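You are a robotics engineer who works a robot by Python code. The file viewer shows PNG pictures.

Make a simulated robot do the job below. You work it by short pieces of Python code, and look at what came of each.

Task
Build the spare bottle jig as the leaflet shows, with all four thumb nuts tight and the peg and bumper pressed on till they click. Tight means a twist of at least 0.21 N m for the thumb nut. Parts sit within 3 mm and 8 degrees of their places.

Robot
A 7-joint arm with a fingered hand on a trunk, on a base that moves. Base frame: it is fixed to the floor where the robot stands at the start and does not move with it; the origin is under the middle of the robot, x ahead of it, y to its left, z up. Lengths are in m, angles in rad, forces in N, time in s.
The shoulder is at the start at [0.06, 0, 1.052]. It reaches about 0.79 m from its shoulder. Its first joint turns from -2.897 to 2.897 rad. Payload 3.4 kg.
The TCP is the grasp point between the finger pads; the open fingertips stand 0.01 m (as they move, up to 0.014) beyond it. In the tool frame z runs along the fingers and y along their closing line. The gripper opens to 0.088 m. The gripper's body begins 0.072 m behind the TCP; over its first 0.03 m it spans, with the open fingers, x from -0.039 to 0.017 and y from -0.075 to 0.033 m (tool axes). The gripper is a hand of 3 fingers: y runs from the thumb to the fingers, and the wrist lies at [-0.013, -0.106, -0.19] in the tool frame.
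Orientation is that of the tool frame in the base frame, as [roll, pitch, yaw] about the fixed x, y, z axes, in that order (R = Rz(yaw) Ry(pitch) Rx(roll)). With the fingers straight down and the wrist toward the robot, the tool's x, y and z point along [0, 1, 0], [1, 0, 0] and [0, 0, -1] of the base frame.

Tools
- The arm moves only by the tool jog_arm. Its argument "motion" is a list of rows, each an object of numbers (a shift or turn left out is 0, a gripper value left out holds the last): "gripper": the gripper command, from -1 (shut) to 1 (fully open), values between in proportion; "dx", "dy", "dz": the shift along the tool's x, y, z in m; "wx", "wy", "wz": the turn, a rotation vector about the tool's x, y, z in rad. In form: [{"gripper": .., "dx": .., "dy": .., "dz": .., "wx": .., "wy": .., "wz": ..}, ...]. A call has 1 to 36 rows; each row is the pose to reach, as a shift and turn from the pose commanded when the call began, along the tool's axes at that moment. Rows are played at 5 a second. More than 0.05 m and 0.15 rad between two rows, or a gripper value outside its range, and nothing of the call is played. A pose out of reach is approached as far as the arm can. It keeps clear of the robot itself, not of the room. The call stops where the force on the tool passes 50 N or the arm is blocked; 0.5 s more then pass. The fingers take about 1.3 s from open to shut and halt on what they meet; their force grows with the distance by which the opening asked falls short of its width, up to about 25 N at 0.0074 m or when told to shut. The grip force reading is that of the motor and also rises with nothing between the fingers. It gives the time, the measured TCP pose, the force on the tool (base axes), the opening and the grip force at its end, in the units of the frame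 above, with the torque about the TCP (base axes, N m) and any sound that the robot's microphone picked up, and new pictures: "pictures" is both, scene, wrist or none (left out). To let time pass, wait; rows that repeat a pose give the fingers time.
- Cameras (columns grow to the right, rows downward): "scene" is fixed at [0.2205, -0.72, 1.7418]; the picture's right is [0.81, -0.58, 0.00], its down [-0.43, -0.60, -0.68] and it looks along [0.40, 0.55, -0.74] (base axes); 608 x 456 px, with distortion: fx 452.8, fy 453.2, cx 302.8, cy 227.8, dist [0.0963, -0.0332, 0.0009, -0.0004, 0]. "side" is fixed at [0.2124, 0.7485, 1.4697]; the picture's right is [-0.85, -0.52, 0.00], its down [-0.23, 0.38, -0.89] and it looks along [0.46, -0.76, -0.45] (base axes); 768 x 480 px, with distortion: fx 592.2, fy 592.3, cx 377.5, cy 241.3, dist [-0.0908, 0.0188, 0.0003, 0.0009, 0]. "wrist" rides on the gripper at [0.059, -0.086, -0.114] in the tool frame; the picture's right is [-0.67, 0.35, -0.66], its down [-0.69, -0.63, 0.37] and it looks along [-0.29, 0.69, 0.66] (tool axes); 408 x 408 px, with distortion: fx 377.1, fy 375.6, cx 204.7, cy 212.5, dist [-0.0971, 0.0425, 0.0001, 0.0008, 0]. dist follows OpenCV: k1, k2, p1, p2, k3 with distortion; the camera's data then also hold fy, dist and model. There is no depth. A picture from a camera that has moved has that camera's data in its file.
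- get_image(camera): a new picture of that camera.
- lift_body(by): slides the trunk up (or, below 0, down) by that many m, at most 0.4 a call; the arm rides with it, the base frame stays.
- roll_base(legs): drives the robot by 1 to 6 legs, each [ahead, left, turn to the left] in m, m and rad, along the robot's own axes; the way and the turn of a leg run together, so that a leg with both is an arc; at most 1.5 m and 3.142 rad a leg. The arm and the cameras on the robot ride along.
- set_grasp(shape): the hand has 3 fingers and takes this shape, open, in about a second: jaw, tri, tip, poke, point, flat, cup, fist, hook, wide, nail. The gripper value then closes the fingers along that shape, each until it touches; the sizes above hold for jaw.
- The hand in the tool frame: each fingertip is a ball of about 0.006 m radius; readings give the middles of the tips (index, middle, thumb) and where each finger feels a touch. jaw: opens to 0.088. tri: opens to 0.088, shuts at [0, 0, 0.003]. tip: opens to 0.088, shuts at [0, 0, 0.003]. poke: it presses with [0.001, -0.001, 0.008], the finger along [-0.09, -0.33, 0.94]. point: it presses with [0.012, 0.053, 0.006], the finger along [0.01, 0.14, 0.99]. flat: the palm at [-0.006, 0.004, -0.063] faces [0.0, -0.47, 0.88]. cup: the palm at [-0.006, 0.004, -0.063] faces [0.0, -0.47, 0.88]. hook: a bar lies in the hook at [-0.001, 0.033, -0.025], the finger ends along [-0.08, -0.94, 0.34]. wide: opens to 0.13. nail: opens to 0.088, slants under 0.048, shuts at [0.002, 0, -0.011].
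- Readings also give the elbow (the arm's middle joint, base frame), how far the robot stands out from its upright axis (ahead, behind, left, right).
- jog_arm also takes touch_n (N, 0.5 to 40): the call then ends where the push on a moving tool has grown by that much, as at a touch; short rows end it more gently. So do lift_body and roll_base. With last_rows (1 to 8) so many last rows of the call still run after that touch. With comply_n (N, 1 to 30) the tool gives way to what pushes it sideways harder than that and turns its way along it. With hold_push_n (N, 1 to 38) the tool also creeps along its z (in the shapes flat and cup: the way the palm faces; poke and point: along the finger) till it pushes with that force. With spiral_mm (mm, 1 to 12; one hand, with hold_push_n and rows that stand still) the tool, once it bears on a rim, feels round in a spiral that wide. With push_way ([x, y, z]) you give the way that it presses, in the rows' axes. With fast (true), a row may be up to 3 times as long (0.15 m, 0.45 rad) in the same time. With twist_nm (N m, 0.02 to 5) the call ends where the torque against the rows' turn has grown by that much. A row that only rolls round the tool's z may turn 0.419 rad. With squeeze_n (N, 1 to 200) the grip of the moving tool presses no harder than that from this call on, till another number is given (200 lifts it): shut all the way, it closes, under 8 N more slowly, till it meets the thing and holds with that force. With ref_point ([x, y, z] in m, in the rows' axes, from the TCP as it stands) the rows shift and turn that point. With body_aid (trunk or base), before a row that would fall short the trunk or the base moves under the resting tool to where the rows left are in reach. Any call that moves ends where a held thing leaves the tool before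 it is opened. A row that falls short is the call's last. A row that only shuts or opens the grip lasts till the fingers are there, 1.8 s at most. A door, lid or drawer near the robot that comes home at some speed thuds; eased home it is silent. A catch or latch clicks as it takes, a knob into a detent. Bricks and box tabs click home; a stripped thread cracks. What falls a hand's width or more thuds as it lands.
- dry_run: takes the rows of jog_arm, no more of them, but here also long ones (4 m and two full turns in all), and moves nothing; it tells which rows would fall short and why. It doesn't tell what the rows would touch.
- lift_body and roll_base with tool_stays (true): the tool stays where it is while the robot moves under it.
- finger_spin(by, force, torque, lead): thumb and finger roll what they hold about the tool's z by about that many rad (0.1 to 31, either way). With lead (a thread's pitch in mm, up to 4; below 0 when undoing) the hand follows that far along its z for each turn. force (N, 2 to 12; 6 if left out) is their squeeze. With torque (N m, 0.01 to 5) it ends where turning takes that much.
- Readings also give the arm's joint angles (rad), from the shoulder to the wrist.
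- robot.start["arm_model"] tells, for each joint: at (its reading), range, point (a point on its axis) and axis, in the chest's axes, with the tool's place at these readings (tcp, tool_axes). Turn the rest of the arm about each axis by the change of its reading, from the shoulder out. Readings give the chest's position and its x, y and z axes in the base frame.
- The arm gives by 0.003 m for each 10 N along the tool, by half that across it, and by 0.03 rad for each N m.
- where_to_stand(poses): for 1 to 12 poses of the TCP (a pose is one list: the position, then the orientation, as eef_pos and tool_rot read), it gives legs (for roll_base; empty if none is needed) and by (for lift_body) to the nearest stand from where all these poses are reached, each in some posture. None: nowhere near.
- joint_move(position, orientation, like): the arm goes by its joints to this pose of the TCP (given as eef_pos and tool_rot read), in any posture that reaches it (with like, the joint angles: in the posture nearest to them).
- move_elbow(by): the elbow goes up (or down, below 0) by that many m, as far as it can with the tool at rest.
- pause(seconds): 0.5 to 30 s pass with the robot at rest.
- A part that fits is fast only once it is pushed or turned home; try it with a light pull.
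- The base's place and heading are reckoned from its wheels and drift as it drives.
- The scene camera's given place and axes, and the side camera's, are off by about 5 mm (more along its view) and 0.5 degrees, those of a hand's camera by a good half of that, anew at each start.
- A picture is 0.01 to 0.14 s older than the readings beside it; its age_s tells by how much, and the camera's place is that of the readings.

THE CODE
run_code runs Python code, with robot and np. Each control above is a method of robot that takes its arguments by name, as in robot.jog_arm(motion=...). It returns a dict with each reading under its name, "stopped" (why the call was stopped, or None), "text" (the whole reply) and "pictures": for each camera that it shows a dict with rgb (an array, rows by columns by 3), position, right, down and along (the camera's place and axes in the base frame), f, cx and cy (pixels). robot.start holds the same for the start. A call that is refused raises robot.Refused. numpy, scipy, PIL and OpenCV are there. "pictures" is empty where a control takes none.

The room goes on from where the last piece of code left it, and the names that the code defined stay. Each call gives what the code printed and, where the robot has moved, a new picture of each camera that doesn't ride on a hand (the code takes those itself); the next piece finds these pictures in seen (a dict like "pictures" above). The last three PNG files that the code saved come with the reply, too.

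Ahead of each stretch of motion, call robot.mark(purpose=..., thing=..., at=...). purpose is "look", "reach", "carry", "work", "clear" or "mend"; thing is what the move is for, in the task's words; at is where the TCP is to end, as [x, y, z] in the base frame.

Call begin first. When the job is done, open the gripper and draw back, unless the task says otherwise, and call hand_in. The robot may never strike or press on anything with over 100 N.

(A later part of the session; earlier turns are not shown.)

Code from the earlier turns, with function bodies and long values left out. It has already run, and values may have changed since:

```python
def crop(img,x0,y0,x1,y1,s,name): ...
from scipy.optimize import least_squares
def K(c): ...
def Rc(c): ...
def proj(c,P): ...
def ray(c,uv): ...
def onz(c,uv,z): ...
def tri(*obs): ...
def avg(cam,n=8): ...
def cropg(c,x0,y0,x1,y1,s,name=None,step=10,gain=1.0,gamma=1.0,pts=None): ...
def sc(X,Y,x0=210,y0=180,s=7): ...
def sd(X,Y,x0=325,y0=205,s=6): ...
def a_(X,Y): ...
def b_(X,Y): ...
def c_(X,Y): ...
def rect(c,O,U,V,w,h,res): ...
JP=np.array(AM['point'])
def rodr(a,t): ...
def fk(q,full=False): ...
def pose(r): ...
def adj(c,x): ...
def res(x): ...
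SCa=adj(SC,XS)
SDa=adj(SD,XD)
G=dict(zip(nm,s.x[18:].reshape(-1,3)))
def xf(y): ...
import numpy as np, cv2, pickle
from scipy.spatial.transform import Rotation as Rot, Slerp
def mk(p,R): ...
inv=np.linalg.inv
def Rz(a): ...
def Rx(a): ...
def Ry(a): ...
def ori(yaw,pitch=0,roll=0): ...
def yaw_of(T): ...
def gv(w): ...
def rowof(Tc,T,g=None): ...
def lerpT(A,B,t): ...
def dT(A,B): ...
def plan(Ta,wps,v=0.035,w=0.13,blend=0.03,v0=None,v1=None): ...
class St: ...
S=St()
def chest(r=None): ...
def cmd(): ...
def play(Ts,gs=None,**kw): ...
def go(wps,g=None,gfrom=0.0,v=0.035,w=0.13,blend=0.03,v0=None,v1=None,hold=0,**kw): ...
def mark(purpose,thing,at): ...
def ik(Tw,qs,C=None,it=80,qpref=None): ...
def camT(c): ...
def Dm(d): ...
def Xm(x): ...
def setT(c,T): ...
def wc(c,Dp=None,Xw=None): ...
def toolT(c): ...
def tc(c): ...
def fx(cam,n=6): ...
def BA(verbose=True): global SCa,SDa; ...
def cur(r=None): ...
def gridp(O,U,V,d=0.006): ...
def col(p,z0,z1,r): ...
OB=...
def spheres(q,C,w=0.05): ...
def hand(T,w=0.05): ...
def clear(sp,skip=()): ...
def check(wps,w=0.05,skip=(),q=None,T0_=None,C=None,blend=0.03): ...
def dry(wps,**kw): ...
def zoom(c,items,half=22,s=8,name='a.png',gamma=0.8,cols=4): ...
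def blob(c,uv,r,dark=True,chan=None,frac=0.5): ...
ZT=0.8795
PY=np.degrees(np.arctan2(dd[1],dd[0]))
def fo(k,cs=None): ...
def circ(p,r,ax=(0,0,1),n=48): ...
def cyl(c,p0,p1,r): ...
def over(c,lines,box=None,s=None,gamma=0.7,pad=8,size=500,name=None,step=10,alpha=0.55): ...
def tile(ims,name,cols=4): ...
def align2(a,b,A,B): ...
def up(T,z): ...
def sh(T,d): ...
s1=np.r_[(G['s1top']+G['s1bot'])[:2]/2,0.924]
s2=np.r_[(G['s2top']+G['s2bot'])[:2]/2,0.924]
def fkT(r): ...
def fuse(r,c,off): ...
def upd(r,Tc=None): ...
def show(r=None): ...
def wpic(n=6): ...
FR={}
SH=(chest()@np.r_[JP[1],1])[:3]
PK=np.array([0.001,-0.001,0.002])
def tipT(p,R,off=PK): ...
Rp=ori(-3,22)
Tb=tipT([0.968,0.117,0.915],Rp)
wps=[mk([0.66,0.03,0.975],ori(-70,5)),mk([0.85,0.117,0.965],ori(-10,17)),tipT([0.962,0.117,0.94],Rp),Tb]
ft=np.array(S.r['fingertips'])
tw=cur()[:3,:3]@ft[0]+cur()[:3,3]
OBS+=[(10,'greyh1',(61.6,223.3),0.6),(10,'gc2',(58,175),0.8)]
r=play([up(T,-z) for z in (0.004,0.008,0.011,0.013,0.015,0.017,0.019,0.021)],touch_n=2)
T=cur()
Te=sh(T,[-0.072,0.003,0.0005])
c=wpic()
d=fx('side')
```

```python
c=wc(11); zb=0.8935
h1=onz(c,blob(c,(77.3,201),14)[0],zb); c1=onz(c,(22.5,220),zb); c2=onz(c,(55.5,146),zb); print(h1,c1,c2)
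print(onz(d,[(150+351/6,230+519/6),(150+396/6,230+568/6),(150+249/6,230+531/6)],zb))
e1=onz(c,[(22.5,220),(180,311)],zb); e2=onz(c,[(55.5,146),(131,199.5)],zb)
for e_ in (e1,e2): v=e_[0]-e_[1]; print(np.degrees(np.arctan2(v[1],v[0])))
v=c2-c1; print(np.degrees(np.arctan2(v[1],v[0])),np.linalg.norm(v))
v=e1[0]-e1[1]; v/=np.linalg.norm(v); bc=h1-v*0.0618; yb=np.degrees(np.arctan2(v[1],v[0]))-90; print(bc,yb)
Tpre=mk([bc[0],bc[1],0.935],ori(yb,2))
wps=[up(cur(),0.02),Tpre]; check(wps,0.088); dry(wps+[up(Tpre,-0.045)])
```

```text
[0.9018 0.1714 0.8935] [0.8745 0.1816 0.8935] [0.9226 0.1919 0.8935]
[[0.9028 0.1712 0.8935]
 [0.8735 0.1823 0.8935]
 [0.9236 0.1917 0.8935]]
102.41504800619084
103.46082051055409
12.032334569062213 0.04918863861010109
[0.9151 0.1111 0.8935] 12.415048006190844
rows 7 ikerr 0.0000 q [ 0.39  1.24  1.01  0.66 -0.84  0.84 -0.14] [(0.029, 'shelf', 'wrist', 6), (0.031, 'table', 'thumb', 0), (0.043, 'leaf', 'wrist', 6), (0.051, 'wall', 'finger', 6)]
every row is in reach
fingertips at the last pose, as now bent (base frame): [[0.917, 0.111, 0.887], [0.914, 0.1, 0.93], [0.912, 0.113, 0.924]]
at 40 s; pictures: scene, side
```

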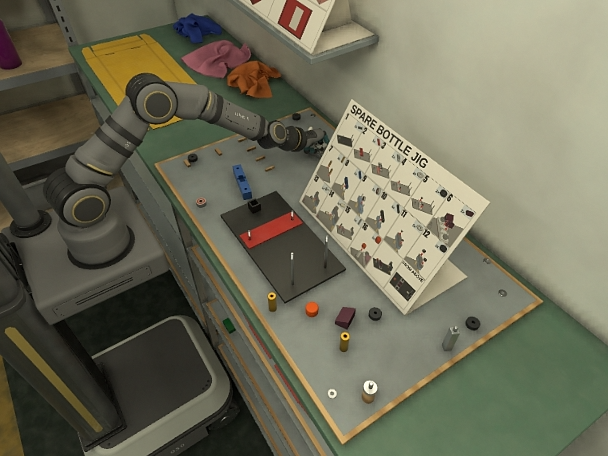

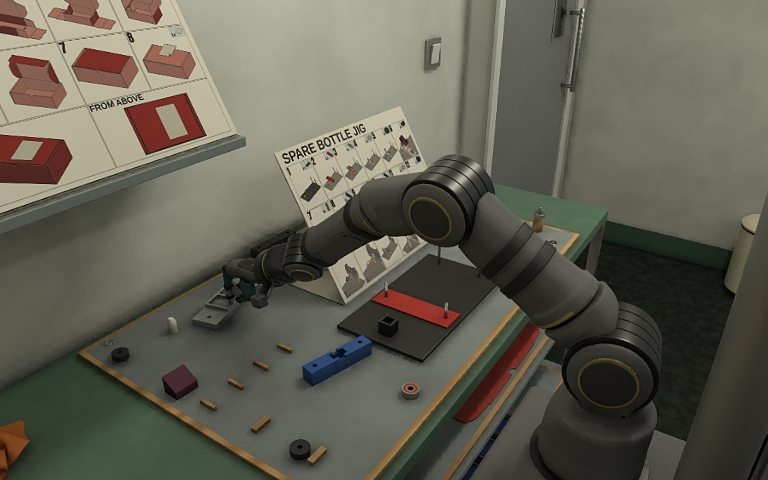

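```python
yb=12.5; Rg=ori(yb,1.5); pg=np.array([bc[0],bc[1],0.8908])+Rg@[0.001,0,0]
Tg=mk(pg,Rg); mark('reach','grey cradle bar',Tg)
go([sh(cur(),[0.004,0,0.014]),up(Tg,0.034)],v=0.02,w=0.1)
r=robot.set_grasp(shape='jaw'); upd(r)
go([up(Tg,0.012),Tg],g=gv(0.068),v=0.012,v1=0.004,touch_n=6,squeeze_n=200); print(S.r['fingertips'])
c=wpic(); cropg(wc(c),0,0,408,408,2,'a.png',step=20,gamma=0.8);
print(inv(cur())@np.r_[onz(wc(c),blob(c,proj(wc(c),h1)[0],16)[0],zb),1])
```

```text
t42.1 p [0.9145 0.1107 0.9252] yaw12.3 z [ 0.025  0.004 -1.   ] F [0.4, -0.4, -0.1] M [-0.02, 0.01, -0.03] w 0.0 gf 0.2 q [0.37, 1.25, 0.94, 0.65, -0.78, 0.82, -0.16] stop: - {}
   err mm [-0.4 -1.4  0.4] deg 0.20
t43.0 p [0.9147 0.1109 0.9258] yaw12.3 z [ 0.027  0.004 -1.   ] F [0.5, -0.5, 0.1] M [0.0, -0.01, -0.02] w 0.0806 gf 0.0 q [0.37, 1.24, 0.94, 0.66, -0.78, 0.82, -0.16] stop: - {}
t45.3 p [0.915  0.1132 0.8898] yaw12.3 z [ 0.026  0.005 -1.   ] F [0.5, 0.1, 1.5] M [0.03, 0.04, -0.01] w 0.0676 gf 0.1 q [0.38, 1.29, 0.91, 0.7, -0.79, 0.74, -0.14] stop: - {'touch': [None, None, [0.0019, -0.0451, 0.0086]]}
   err mm [ 0.1  1.1 -1. ] deg 0.21
[[0.0052, 0.0402, 0.0031], [-0.0089, 0.0403, 0.003], [-0.0003, -0.0398, 0.0033]]
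pic 12
[ 0.0605 -0.0028 -0.0039  1.    ]
at 45 s; pictures: scene, side, a.png
```

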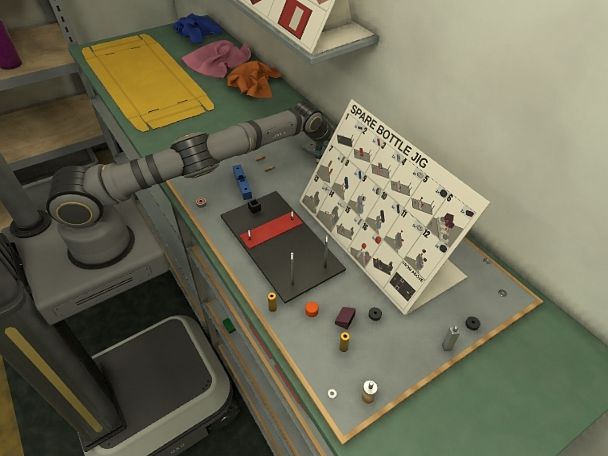

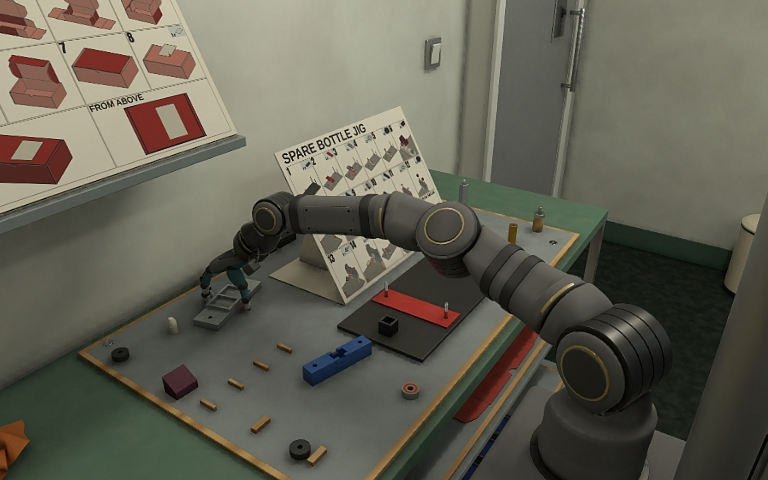

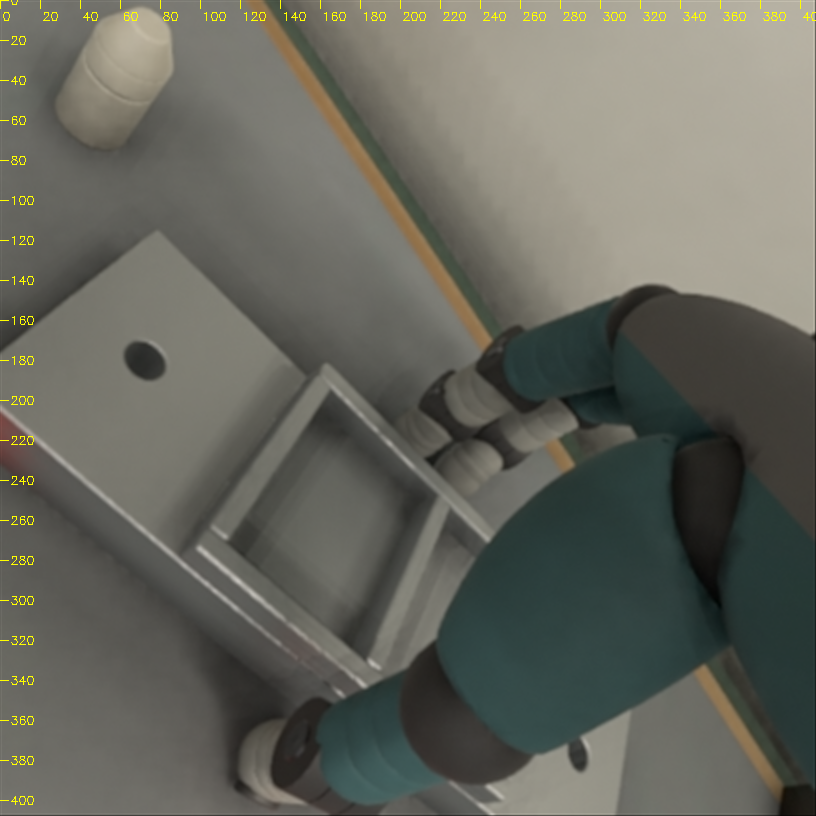

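```python
c=wc(12); print(inv(cur())@np.r_[onz(c,blob(c,(289.5,377),13)[0],zb),1])
T=up(cur()@mk([0,-0.002,0],np.eye(3)),0.0012)
r=play([T,T],[gv(0.056),-1]); print(r['fingertips'])
mark('carry','grey cradle bar',[0.612,-0.048,0.904])
T=cur(); r=go([sh(T,[-0.003,0,0.012]),sh(T,[-0.02,0,0.035])],v=0.015,v0=0.004); print(r['fingertips'])
c=wpic(); cropg(wc(c),0,0,408,408,2,'a.png',step=20,gamma=0.8);
```

```text
[-0.0615 -0.0012 -0.0037  1.    ]
t47.2 p [0.9136 0.1128 0.8906] yaw12.3 z [ 0.026  0.004 -1.   ] F [-0.7, 0.1, -0.2] M [0.0, 0.05, 0.02] w 0.0394 gf 25.3 q [0.39, 1.28, 0.91, 0.71, -0.79, 0.74, -0.14] stop: - {'touch': [[0.0045, 0.0234, 0.0027], [-0.0093, 0.0235, 0.003], [0.0003, -0.026, 0.0027]]}
   err mm [ 0.5  0.1 -0.3] deg 0.05
[[0.0038, 0.0276, 0.0033], [-0.0085, 0.0266, 0.003], [0.0001, -0.0285, 0.0026]]
t49.2 p [0.8929 0.1128 0.9257] yaw12.8 z [ 0.021  0.008 -1.   ] F [-1.3, -0.1, -2.9] M [0.01, -0.01, -0.02] w 0.0381 gf 25.3 q [0.48, 1.13, 0.92, 0.92, -0.76, 0.73, -0.08] stop: - {'touch': [[0.0054, 0.0236, 0.003], [-0.0088, 0.0231, 0.0033], [0.0005, -0.0261, 0.0022]]}
   err mm [-0.7 -0.1  0.1] deg 0.56
[[0.0038, 0.0276, 0.0033], [-0.0085, 0.0266, 0.003], [0.0001, -0.0285, 0.0026]]
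pic 13
at 49 s; pictures: scene, side, a.png
```

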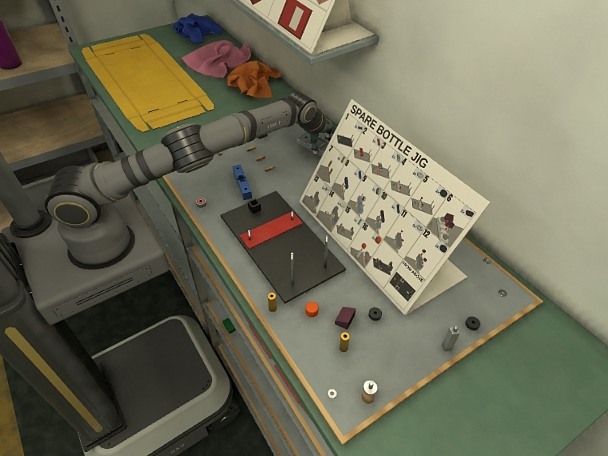

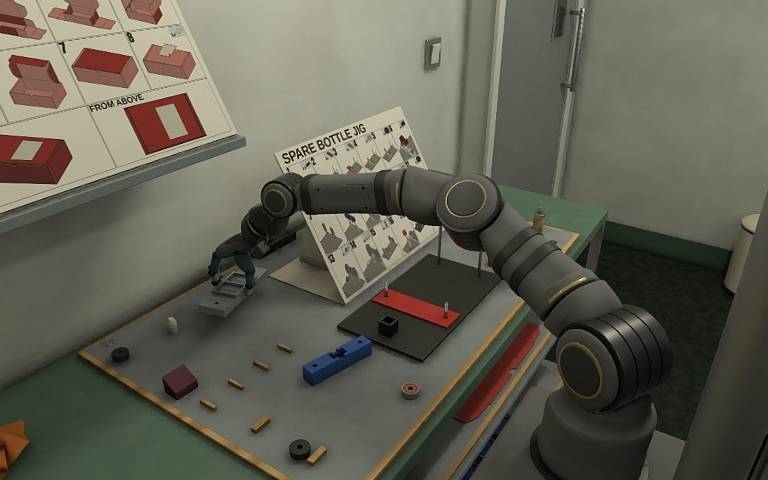

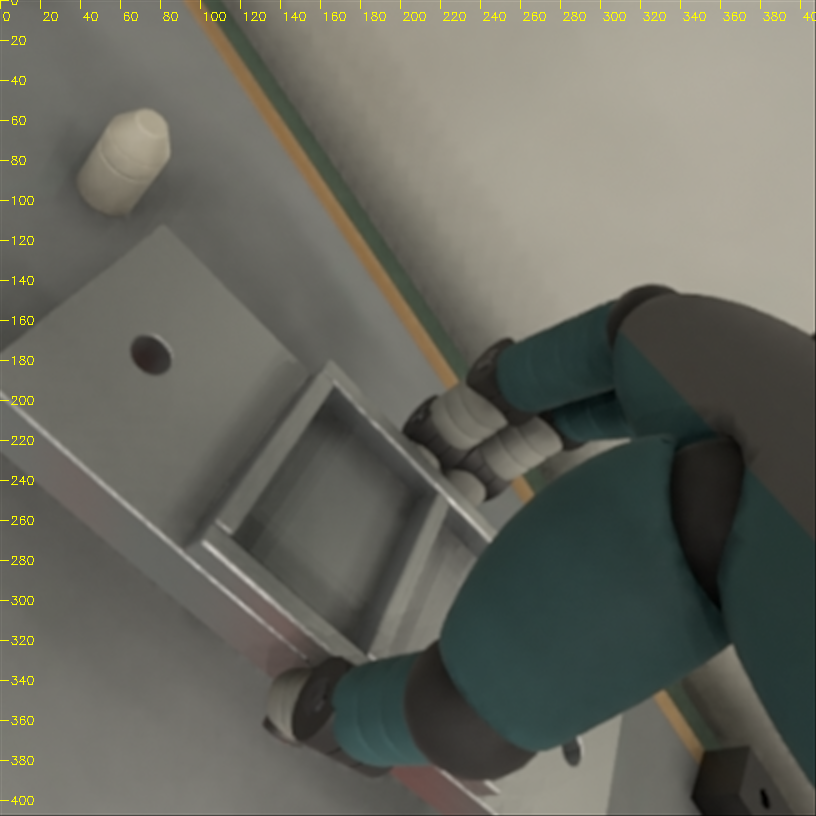

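```python
def studs():
    global s1,s2,l1,l2,PY
    s1=np.r_[G['s1top'][:2],0.924]; s2=np.r_[G['s2top'][:2],0.924]; l1=np.r_[G['l1top'][:2],0.9999]; l2=np.r_[G['l2top'][:2],0.9999]
    PY=np.degrees(np.arctan2(*(s2-s1)[[1,0]]))
BA(); studs(); sm=(s1+s2)/2; print(s1,s2,PY)
Rg=ori(PY-90,1.5); Tp=mk(np.r_[sm[:2],0.941]+Rg@[0.0005,0.001,0],Rg)
wps=[mk([0.83,0.115,0.955],ori(-5,1.5)),mk([0.665,0.07,0.965],ori(-72,1.5)),up(Tp,0.018),Tp]
check(wps)
go(wps,v=0.03,w=0.12,blend=0.05,v0=0.01,v1=0.004)
def look(box=None,pts=None,s=None,name='a.png',gamma=0.8):
    c=wpic(); c=wc(c); box=box or (0,0,408,408); s=s or 860/max(box[2]-box[0],box[3]-box[1])
    cropg(c,*box,s,name,step=20,gamma=gamma,pts=None if pts is None else proj(c,pts)); return c
c=look(pts=[s1,s2,G['c_fr'],G['l2bot']])
d=fx('side'); cropg(d,350,240,480,350,6,'b.png',step=20,gamma=0.7,pts=proj(d,[s1,s2]));
e=fx('scene'); cropg(e,220,175,320,260,8,'c.png',step=20,gamma=0.7,pts=proj(e,[s1,s2]));
```

```text
big D shimC1 [-0.3 -1.3]
cost 50.5 Xw [ 0.001  -0.0031  0.0019 -0.0045  0.0007  0.0049] D [-0.001   0.0002  0.0042]
[ 0.5497 -0.0451  0.924 ] [ 0.6734 -0.0509  0.924 ] -2.7086285001094916
rows 18 ikerr 0.0000 q [ 0.39  0.25  0.21  2.01 -0.9   0.98  1.95] [(0.045, 'shelf', 'wrist', 0), (0.052, 'leaf', 'flange', 0), (0.056, 'sock', 'thumb', 17), (0.062, 's2', 'finger', 14)]
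t54.1 p [ 0.6108 -0.0476  0.9427] yaw-93.0 z [ 0.002 -0.029 -1.   ] F [0.1, 0.1, -3.1] M [0.0, 0.01, -0.01] w 0.0381 gf 25.4 q [0.39, 0.25, 0.22, 2.0, -0.9, 0.99, 1.96] stop: - {'touch': [[0.0042, 0.0239, 0.0027], [-0.0085, 0.0242, 0.003], [0.0005, -0.0258, 0.0028]]}
   err mm [-1.2  1.4  1.7] deg 0.36
pic 14
at 54 s; pictures: scene, side, a.png, b.png, c.png
```

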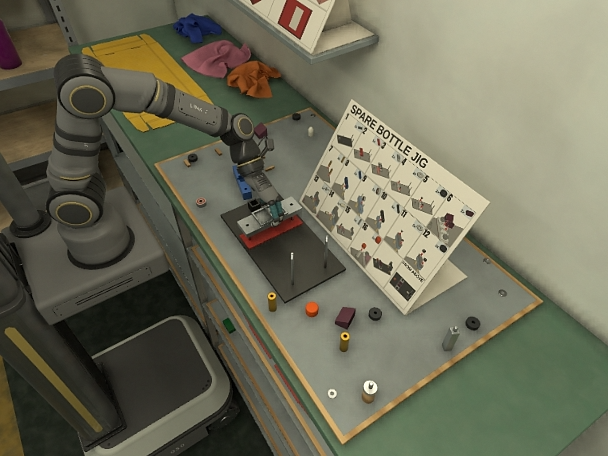

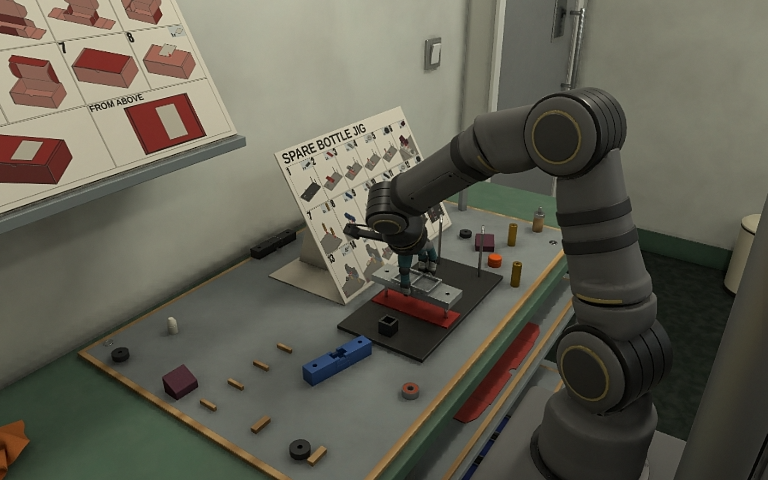

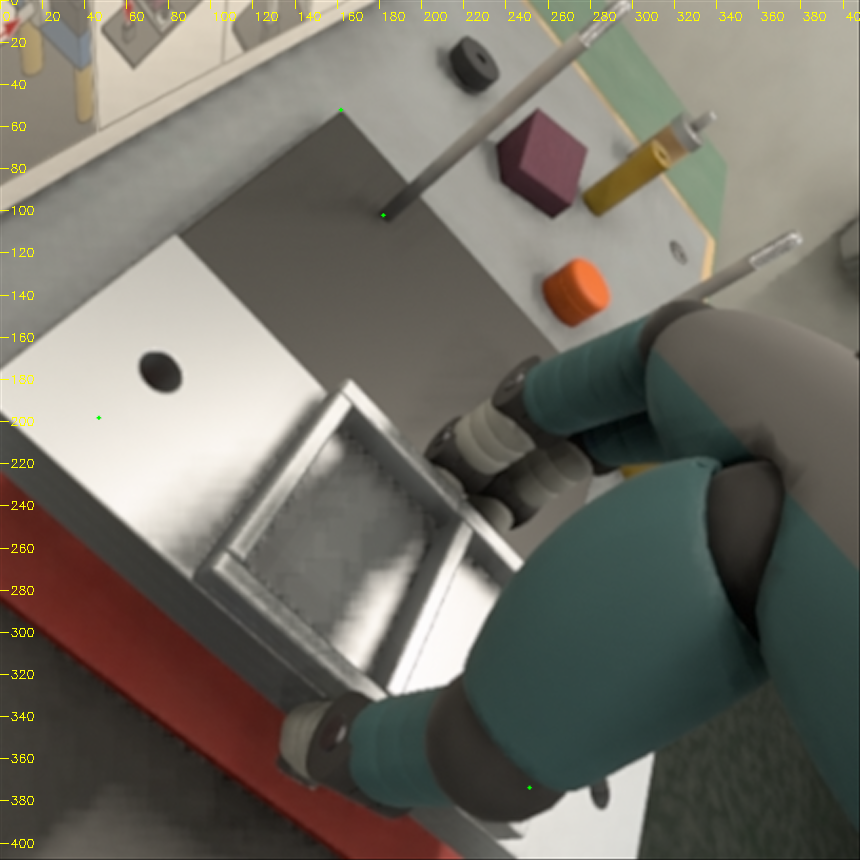

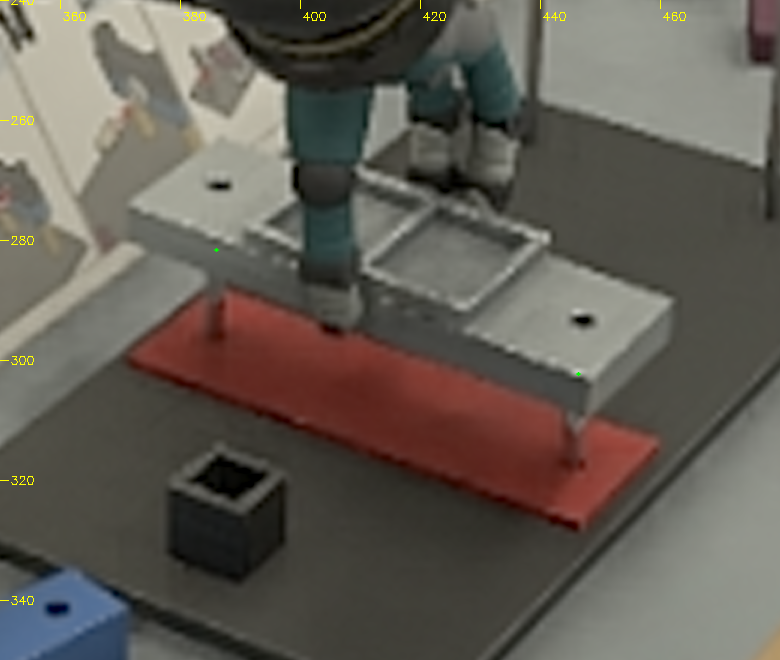

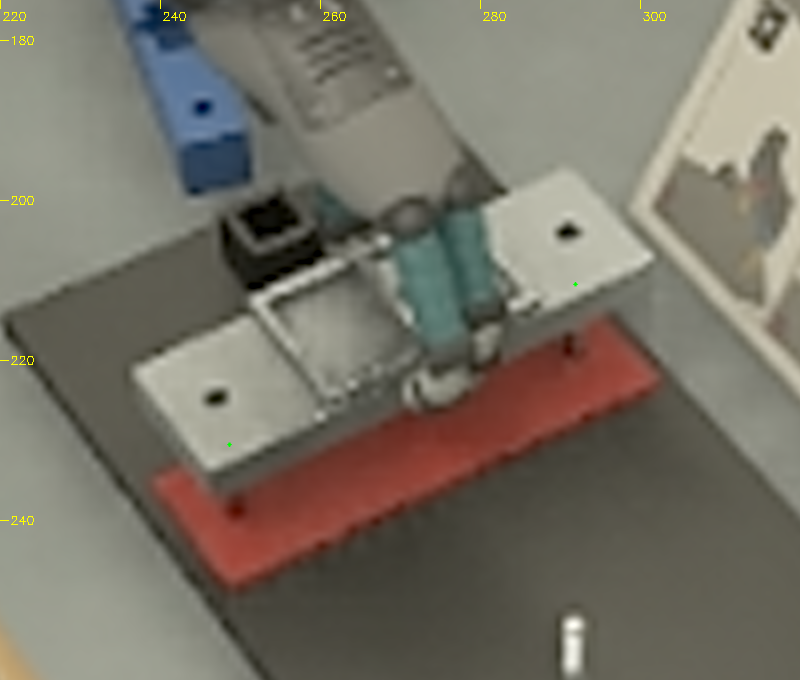

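```python
hs=[blob(e,uv,3.5)[0] for uv in [(291,203.9),(247,224.7)]]
hd=[blob(d,uv,4)[0] for uv in [(386.5,270.8),(447,293.3)]]
hw=[blob(c,(76,176.5),17),blob(c,(284.5,375.5),12)]; print(hw)
for a,b,w_ in zip(hs,hd,hw): print(tri((e,a),(d,b)),tri((e,a),(d,b),(c,w_[0])))
G['t14a']=tri((e,hs[0]),(d,hd[0]))[0]; G['t14b']=tri((e,hs[1]),(d,hd[1]))[0]
OBS+=[('S','t14a',hs[0],0.2),('D','t14a',hd[0],0.2),(14,'t14a',hw[0][0],0.7),('S','t14b',hs[1],0.2),('D','t14b',hd[1],0.2),(14,'t14b',hw[1][0],1.2),(14,'c_fr',(162.5,52.3),0.6),(14,'l1top',(379,112.7),0.8),(14,'nutMR',(228.7,27.7),0.6)]
BA(); studs(); print(G['t14a'],G['t14b'],s2,s1,cur()[:3,3])
```

```text
[(array([ 75.8904, 176.3501]), array([17.0243, 22.3225])), (array([283.6315, 370.9427]), array([20.8372, 23.1424]))]
(array([ 0.6717, -0.0499,  0.9472]), [array([-0.,  0.]), array([-0., -0.])]) (array([ 0.6714, -0.0499,  0.9473]), [array([-0.1,  0. ]), array([ 0.1, -0. ]), array([-0.8, -0.7])])
(array([ 0.5484, -0.0429,  0.9434]), [array([-0.,  0.]), array([-0., -0.])]) (array([ 0.5486, -0.0436,  0.9434]), [array([0.2, 0.2]), array([ 0. , -0.2]), array([0.2, 1.9])])
  big D shimC1 [-0.3 -1.3]
  big 2 greyh1 [-0.   1.4]
cost 56.3 Xw [ 0.0011 -0.0031  0.0016 -0.0046  0.0006  0.0048] D [-0.001   0.0003  0.0039]
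[ 0.6714 -0.0497  0.9474] [ 0.5485 -0.0433  0.9433] [ 0.6735 -0.0508  0.924 ] [ 0.5497 -0.045   0.924 ] [ 0.6108 -0.0475  0.9427]
at 54 s; pictures: none, as the robot has not moved
```

```python
OBS[:]=[o for o in OBS if not(o[0]==14 and o[1]=='t14b')]
T1=align2(G['t14a'],G['t14b'],s2,s1)@cur()   # top face level with stud tips; bar is 14 thick
Ts=[lerpT(cur(),up(T1,0.018),0.6),up(T1,0.018),up(T1,0.017)]+[up(T1,z) for z in np.arange(0.0155,0.008,-0.0015)]+[up(T1,z) for z in np.arange(0.006,-0.014,-0.0035)]+[up(T1,z) for z in np.arange(-0.0145,-0.022,-0.0015)]
r=play(Ts,touch_n=4); print((cur()-T1)[:3,3])
c=look(pts=[s1,s2]); d=fx('side'); cropg(d,350,240,480,350,5,'b.png',step=20,gamma=0.7,pts=proj(d,[s1,s2]));
```

```text
t57.3 p [ 0.6128 -0.0488  0.918 ] yaw-92.6 z [-0.031 -0.025 -0.999] F [-1.2, 0.6, -1.3] M [0.0, -0.05, -0.01] w 0.0378 gf 24.3 q [0.43, 0.33, 0.27, 1.99, -0.96, 0.99, 2.0] stop: stopped in row 14: the force on the tool changed by as much as was asked; the commanded po {'touch': [[0.0038, 0.024, 0.003], [-0.0098, 0.0236, 0.0031], [-0.0015, -0.0265, 0.0013]]}
[ 0.0003  0.0001 -0.0033]
pic 15
at 57 s; pictures: scene, side, a.png, b.png
```

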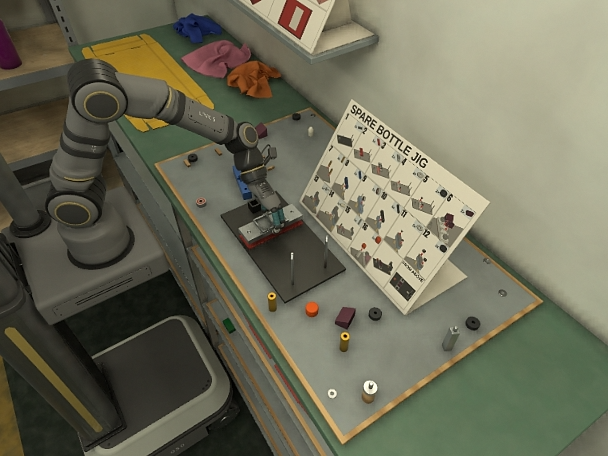

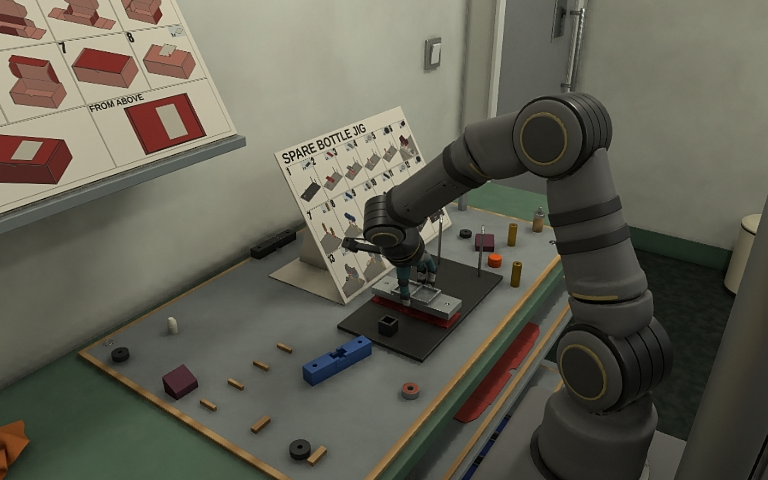

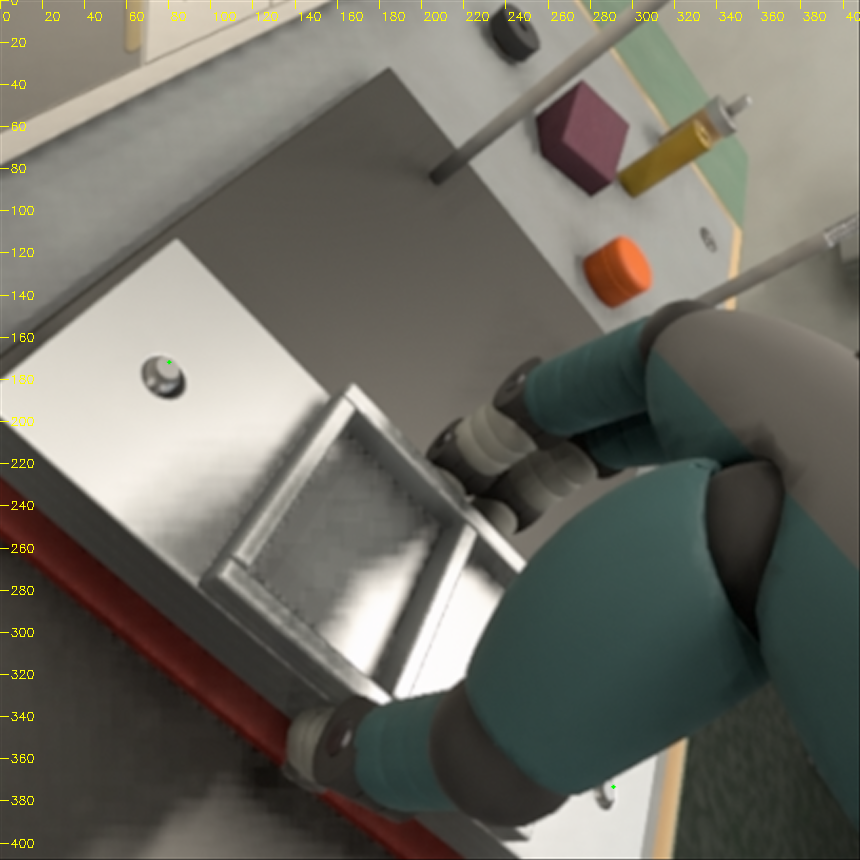

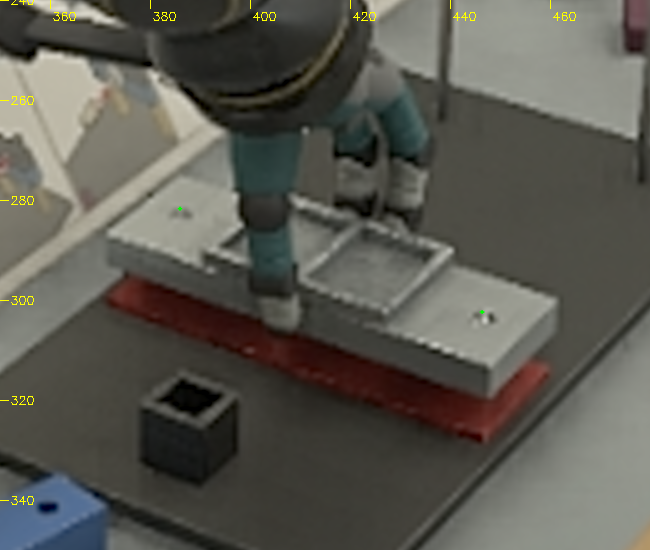

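```python
T=sh(cur(),[-0.0004,0.0002,0]); r=play([up(T,-z) for z in np.arange(0.002,0.0185,0.002)],touch_n=8)
c=look(pts=[s1,s2]); d=fx('side'); cropg(d,350,240,480,350,5,'b.png',step=20,gamma=0.7,pts=proj(d,[s1,s2]));
```

```text
t59.1 p [ 0.613  -0.0495  0.9125] yaw-92.6 z [-0.032 -0.025 -0.999] F [2.2, 0.6, -0.1] M [-0.01, 0.02, -0.05] w 0.0378 gf 25.2 q [0.43, 0.34, 0.26, 1.99, -0.97, 0.98, 2.01] stop: stopped in row 6: the force on the tool changed by as much as was asked; the commanded pos {'touch': [[0.0041, 0.0252, 0.0029], [-0.01, 0.0239, 0.003], [-0.001, -0.0264, 0.0023]]}
pic 16
at 59 s; pictures: scene, side, a.png, b.png
```

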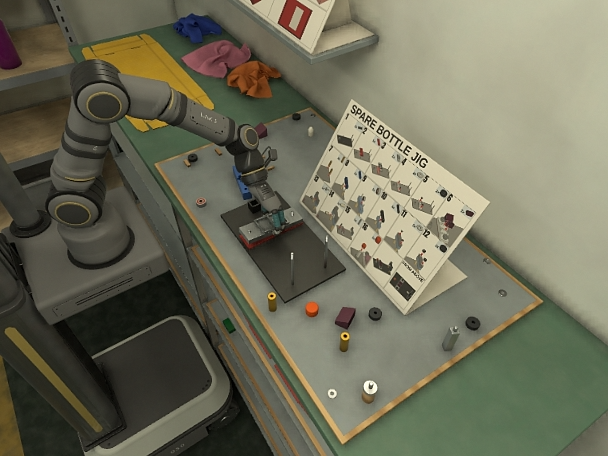

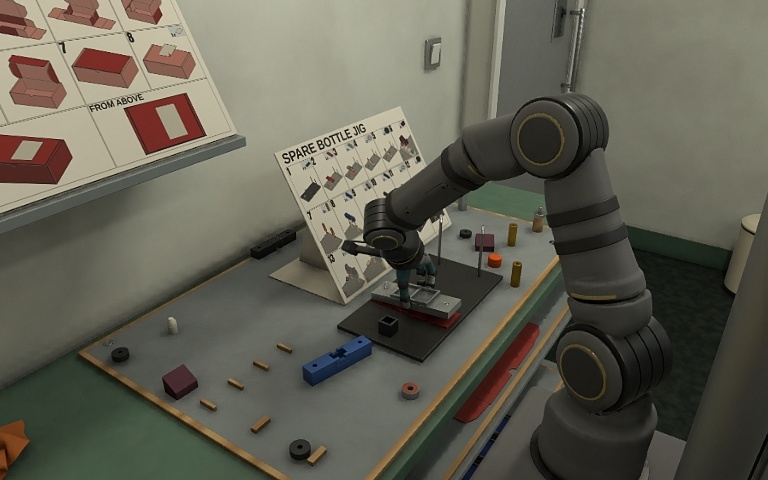

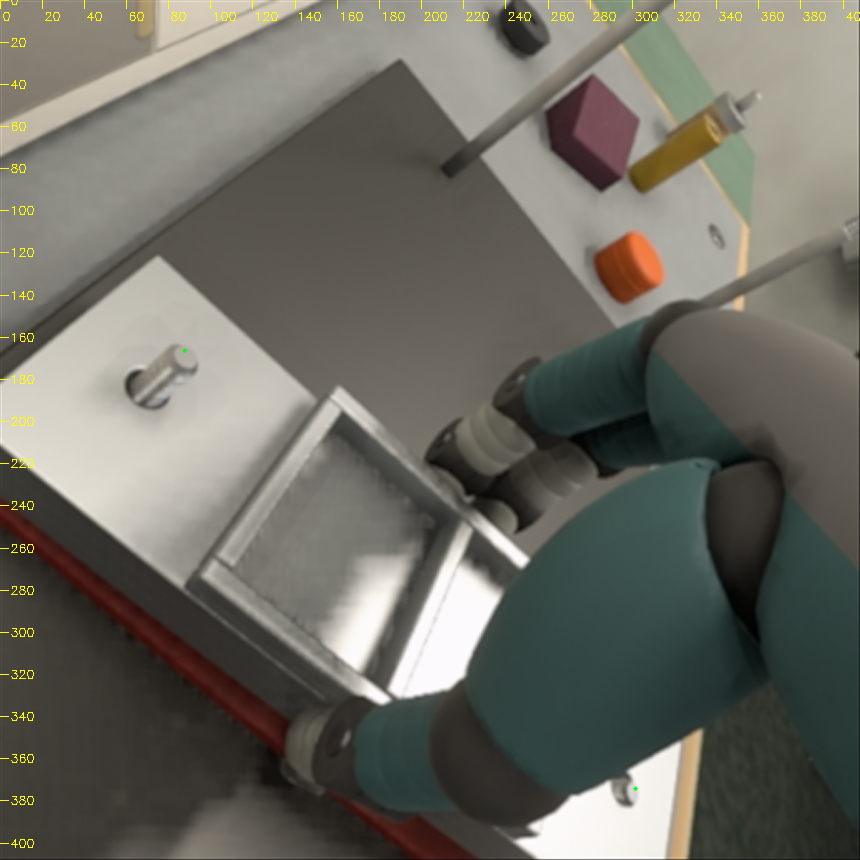

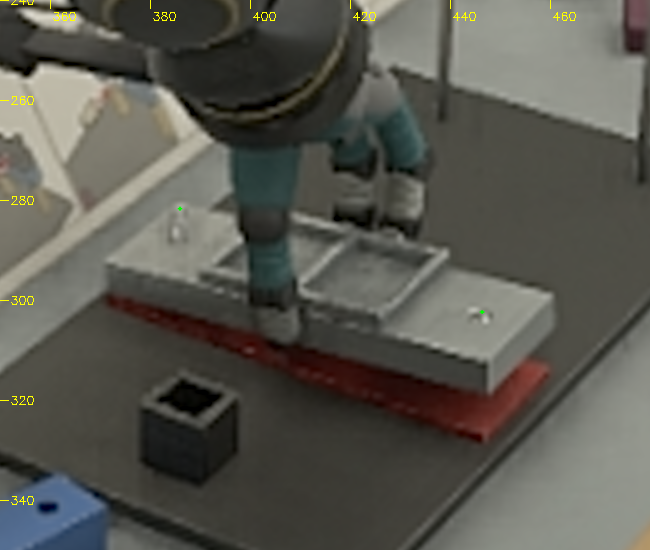

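```python
e=fx('scene'); cropg(d,365,270,470,335,11,'a.png',step=10,gamma=0.8,pts=proj(d,[s1,s2])); cropg(e,230,190,315,255,13,'b.png',step=10,gamma=0.8,pts=proj(e,[s1,s2]))
cropg(c,265,350,345,408,10,'c.png',step=10,gamma=1.2);
```

```text
at 59 s; pictures: a.png, b.png, c.png
```

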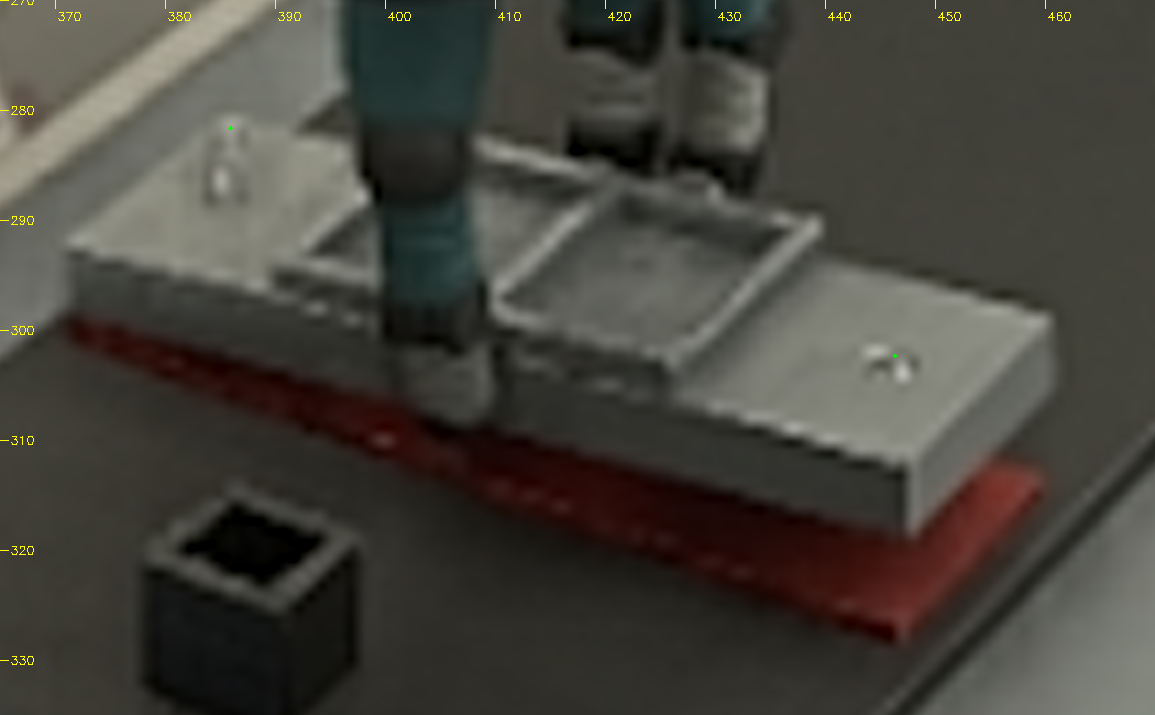

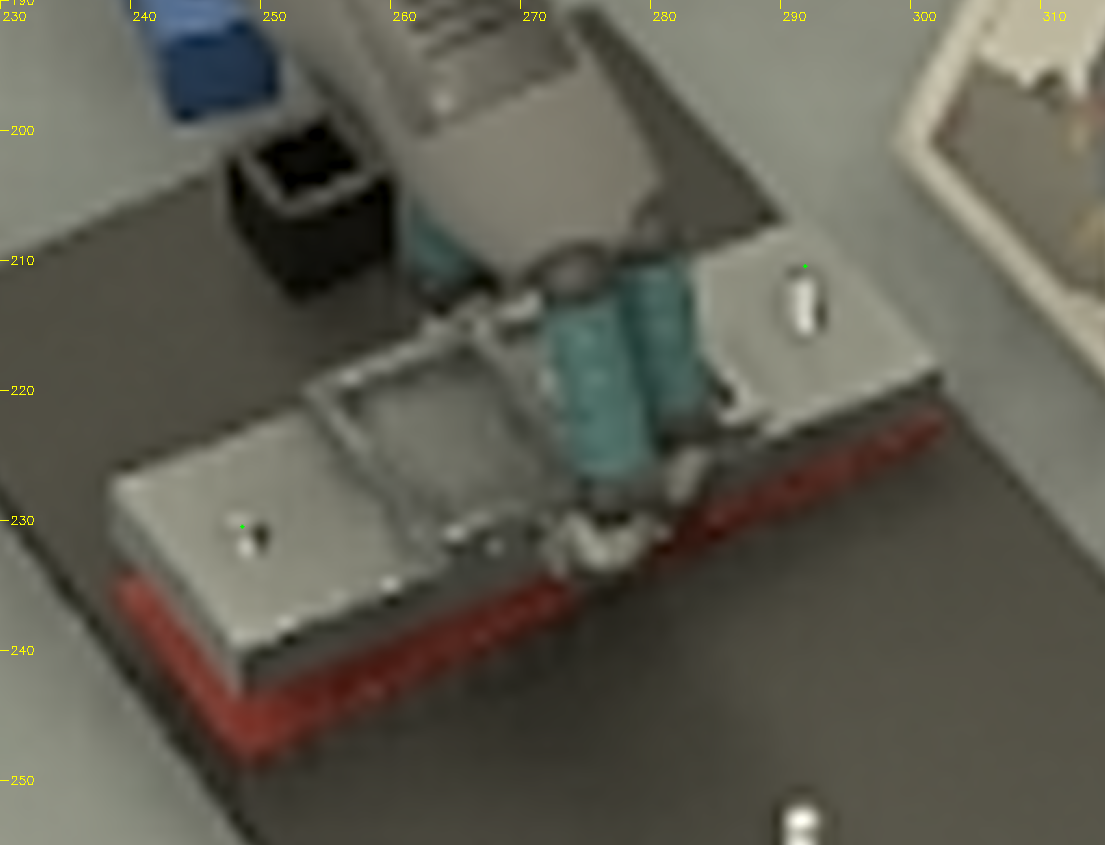

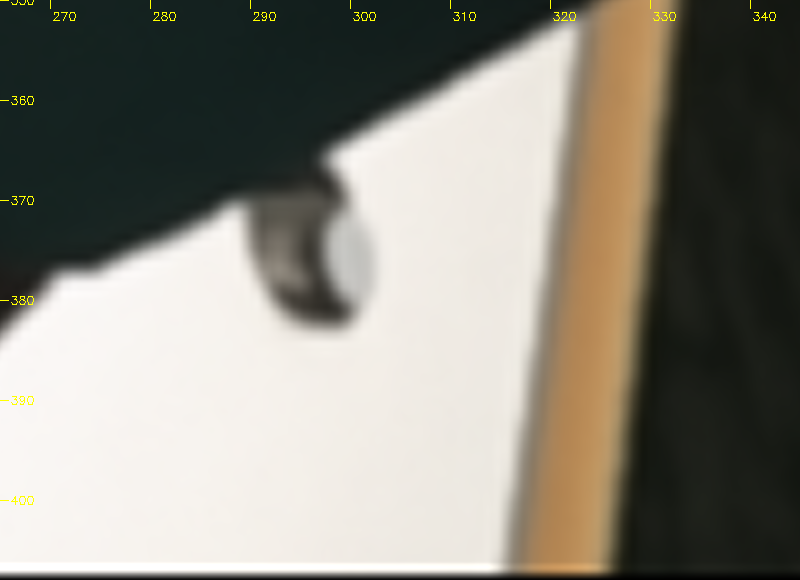

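```python
cs=[(238,227),(248.2,240),(302.5,217.5),(291.3,207)]; cd_=[(447.3,312),(460.5,298.6),(384,281),(370.8,292)]
Pc=np.array([tri((e,a),(d,b))[0] for a,b in zip(cs,cd_)]); print(Pc, Pc.mean(0),(s1+s2)/2)
def fitrect(obs,L,Wd,T0_,holes=None):
    def f(x):
        T=T0_@Xm(x); return np.concatenate([(proj(cam,T[:3,:3]@np.array(p,float)+T[:3,3])[0]-uv)/sg for cam,p,uv,sg in obs])
    s=least_squares(f,np.zeros(6),x_scale=0.001); print('res',f(s.x).round(1)); return T0_@Xm(s.x)
Lh,Wh,Hh=0.0775,0.025,0.062
mp=[(-Lh,Wh,0),(-Lh,-Wh,0),(Lh,-Wh,0),(Lh,Wh,0)]
obs=[(e,p,uv,0.4) for p,uv in zip(mp,cs)]+[(d,p,uv,0.4) for p,uv in zip(mp,cd_)]+[(c,(Hh,0,0),(69.5,184),1),(c,(-Hh,0,0),(295,374.5),1.5),(c,(Lh,-Wh,0),(75,121),1)]
Tbar=fitrect(obs,0,0,mk([0.611,-0.048,0.917],Rz(PY))); print(Tbar, Rot.from_matrix(Tbar[:3,:3]).as_euler('xyz',degrees=True))
for sx,st_ in((-Hh,s1),(Hh,s2)):
    for z in (0,-0.014): p=Tbar@[sx,0,z,1]; print(sx,z,p[:3],((p[:2]-st_[:2])*1000).round(1))
```

```text
[[ 0.5355 -0.0195  0.9233]
 [ 0.5337 -0.0696  0.9232]
 [ 0.6904 -0.0737  0.9081]
 [ 0.6895 -0.0263  0.9086]] [ 0.6123 -0.0473  0.9158] [ 0.6116 -0.0479  0.924 ]
res [ 0.4 -0.   0.2 -0.3 -0.5  0.4  0.5 -2.3  0.3  0.5  0.5  0.4  4.5 -1.4  0.2  0.6 -1.5  0.2  1.  -0.5 -1.  -0.4]
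[[ 0.9955  0.0374  0.0873  0.6118]
 [-0.0376  0.9993  0.     -0.0474]
 [-0.0873 -0.0033  0.9962  0.9163]
 [ 0.      0.      0.      1.    ]] [-0.1907  5.0073 -2.1606]
-0.062 0 [ 0.5501 -0.0451  0.9217] [ 0.4 -0.1]
-0.062 -0.014 [ 0.5488 -0.0451  0.9078] [-0.8 -0.1]
0.062 0 [ 0.6735 -0.0498  0.9109] [0. 1.]
0.062 -0.014 [ 0.6723 -0.0498  0.8969] [-1.2  1. ]
at 59 s; pictures: none, as the robot has not moved
```

```python
mark('mend','grey cradle bar',[0.612,-0.048,0.904])
a=(Tbar@[-Hh,0,0,1])[:3]; b=(Tbar@[Hh,0,0,1])[:3]
E=align2(a,b,np.r_[s1[:2]+[0.0002,0],0.9225],np.r_[s2[:2]+[0.0002,0],0.9225]); T=cur(); T1=E@T
Ts=[lerpT(T,T1,t) for t in (0.25,0.5,0.75,1,1)]+[up(T1,-z) for z in np.arange(0.0015,0.0195,0.002)]
r=play(Ts,touch_n=8)
c=look(pts=[s1,s2]); d=fx('side'); cropg(d,350,240,480,350,5,'b.png',step=20,gamma=0.7,pts=proj(d,[s1,s2]));
```

```text
t62.2 p [ 0.6123 -0.0503  0.904 ] yaw-93.3 z [ 0.057 -0.032 -0.998] F [-0.5, 1.1, 4.5] M [0.09, 0.06, -0.01] w 0.0378 gf 24.9 q [0.42, 0.32, 0.24, 2.07, -1.03, 0.88, 2.14] stop: - {'touch': [[0.005, 0.0241, 0.003], [-0.0097, 0.0237, 0.0027], [0.0006, -0.026, 0.0031]]}
   err mm [-1.1 -0.3  2.7] deg 0.21
pic 17
at 62 s; pictures: scene, side, a.png, b.png
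```

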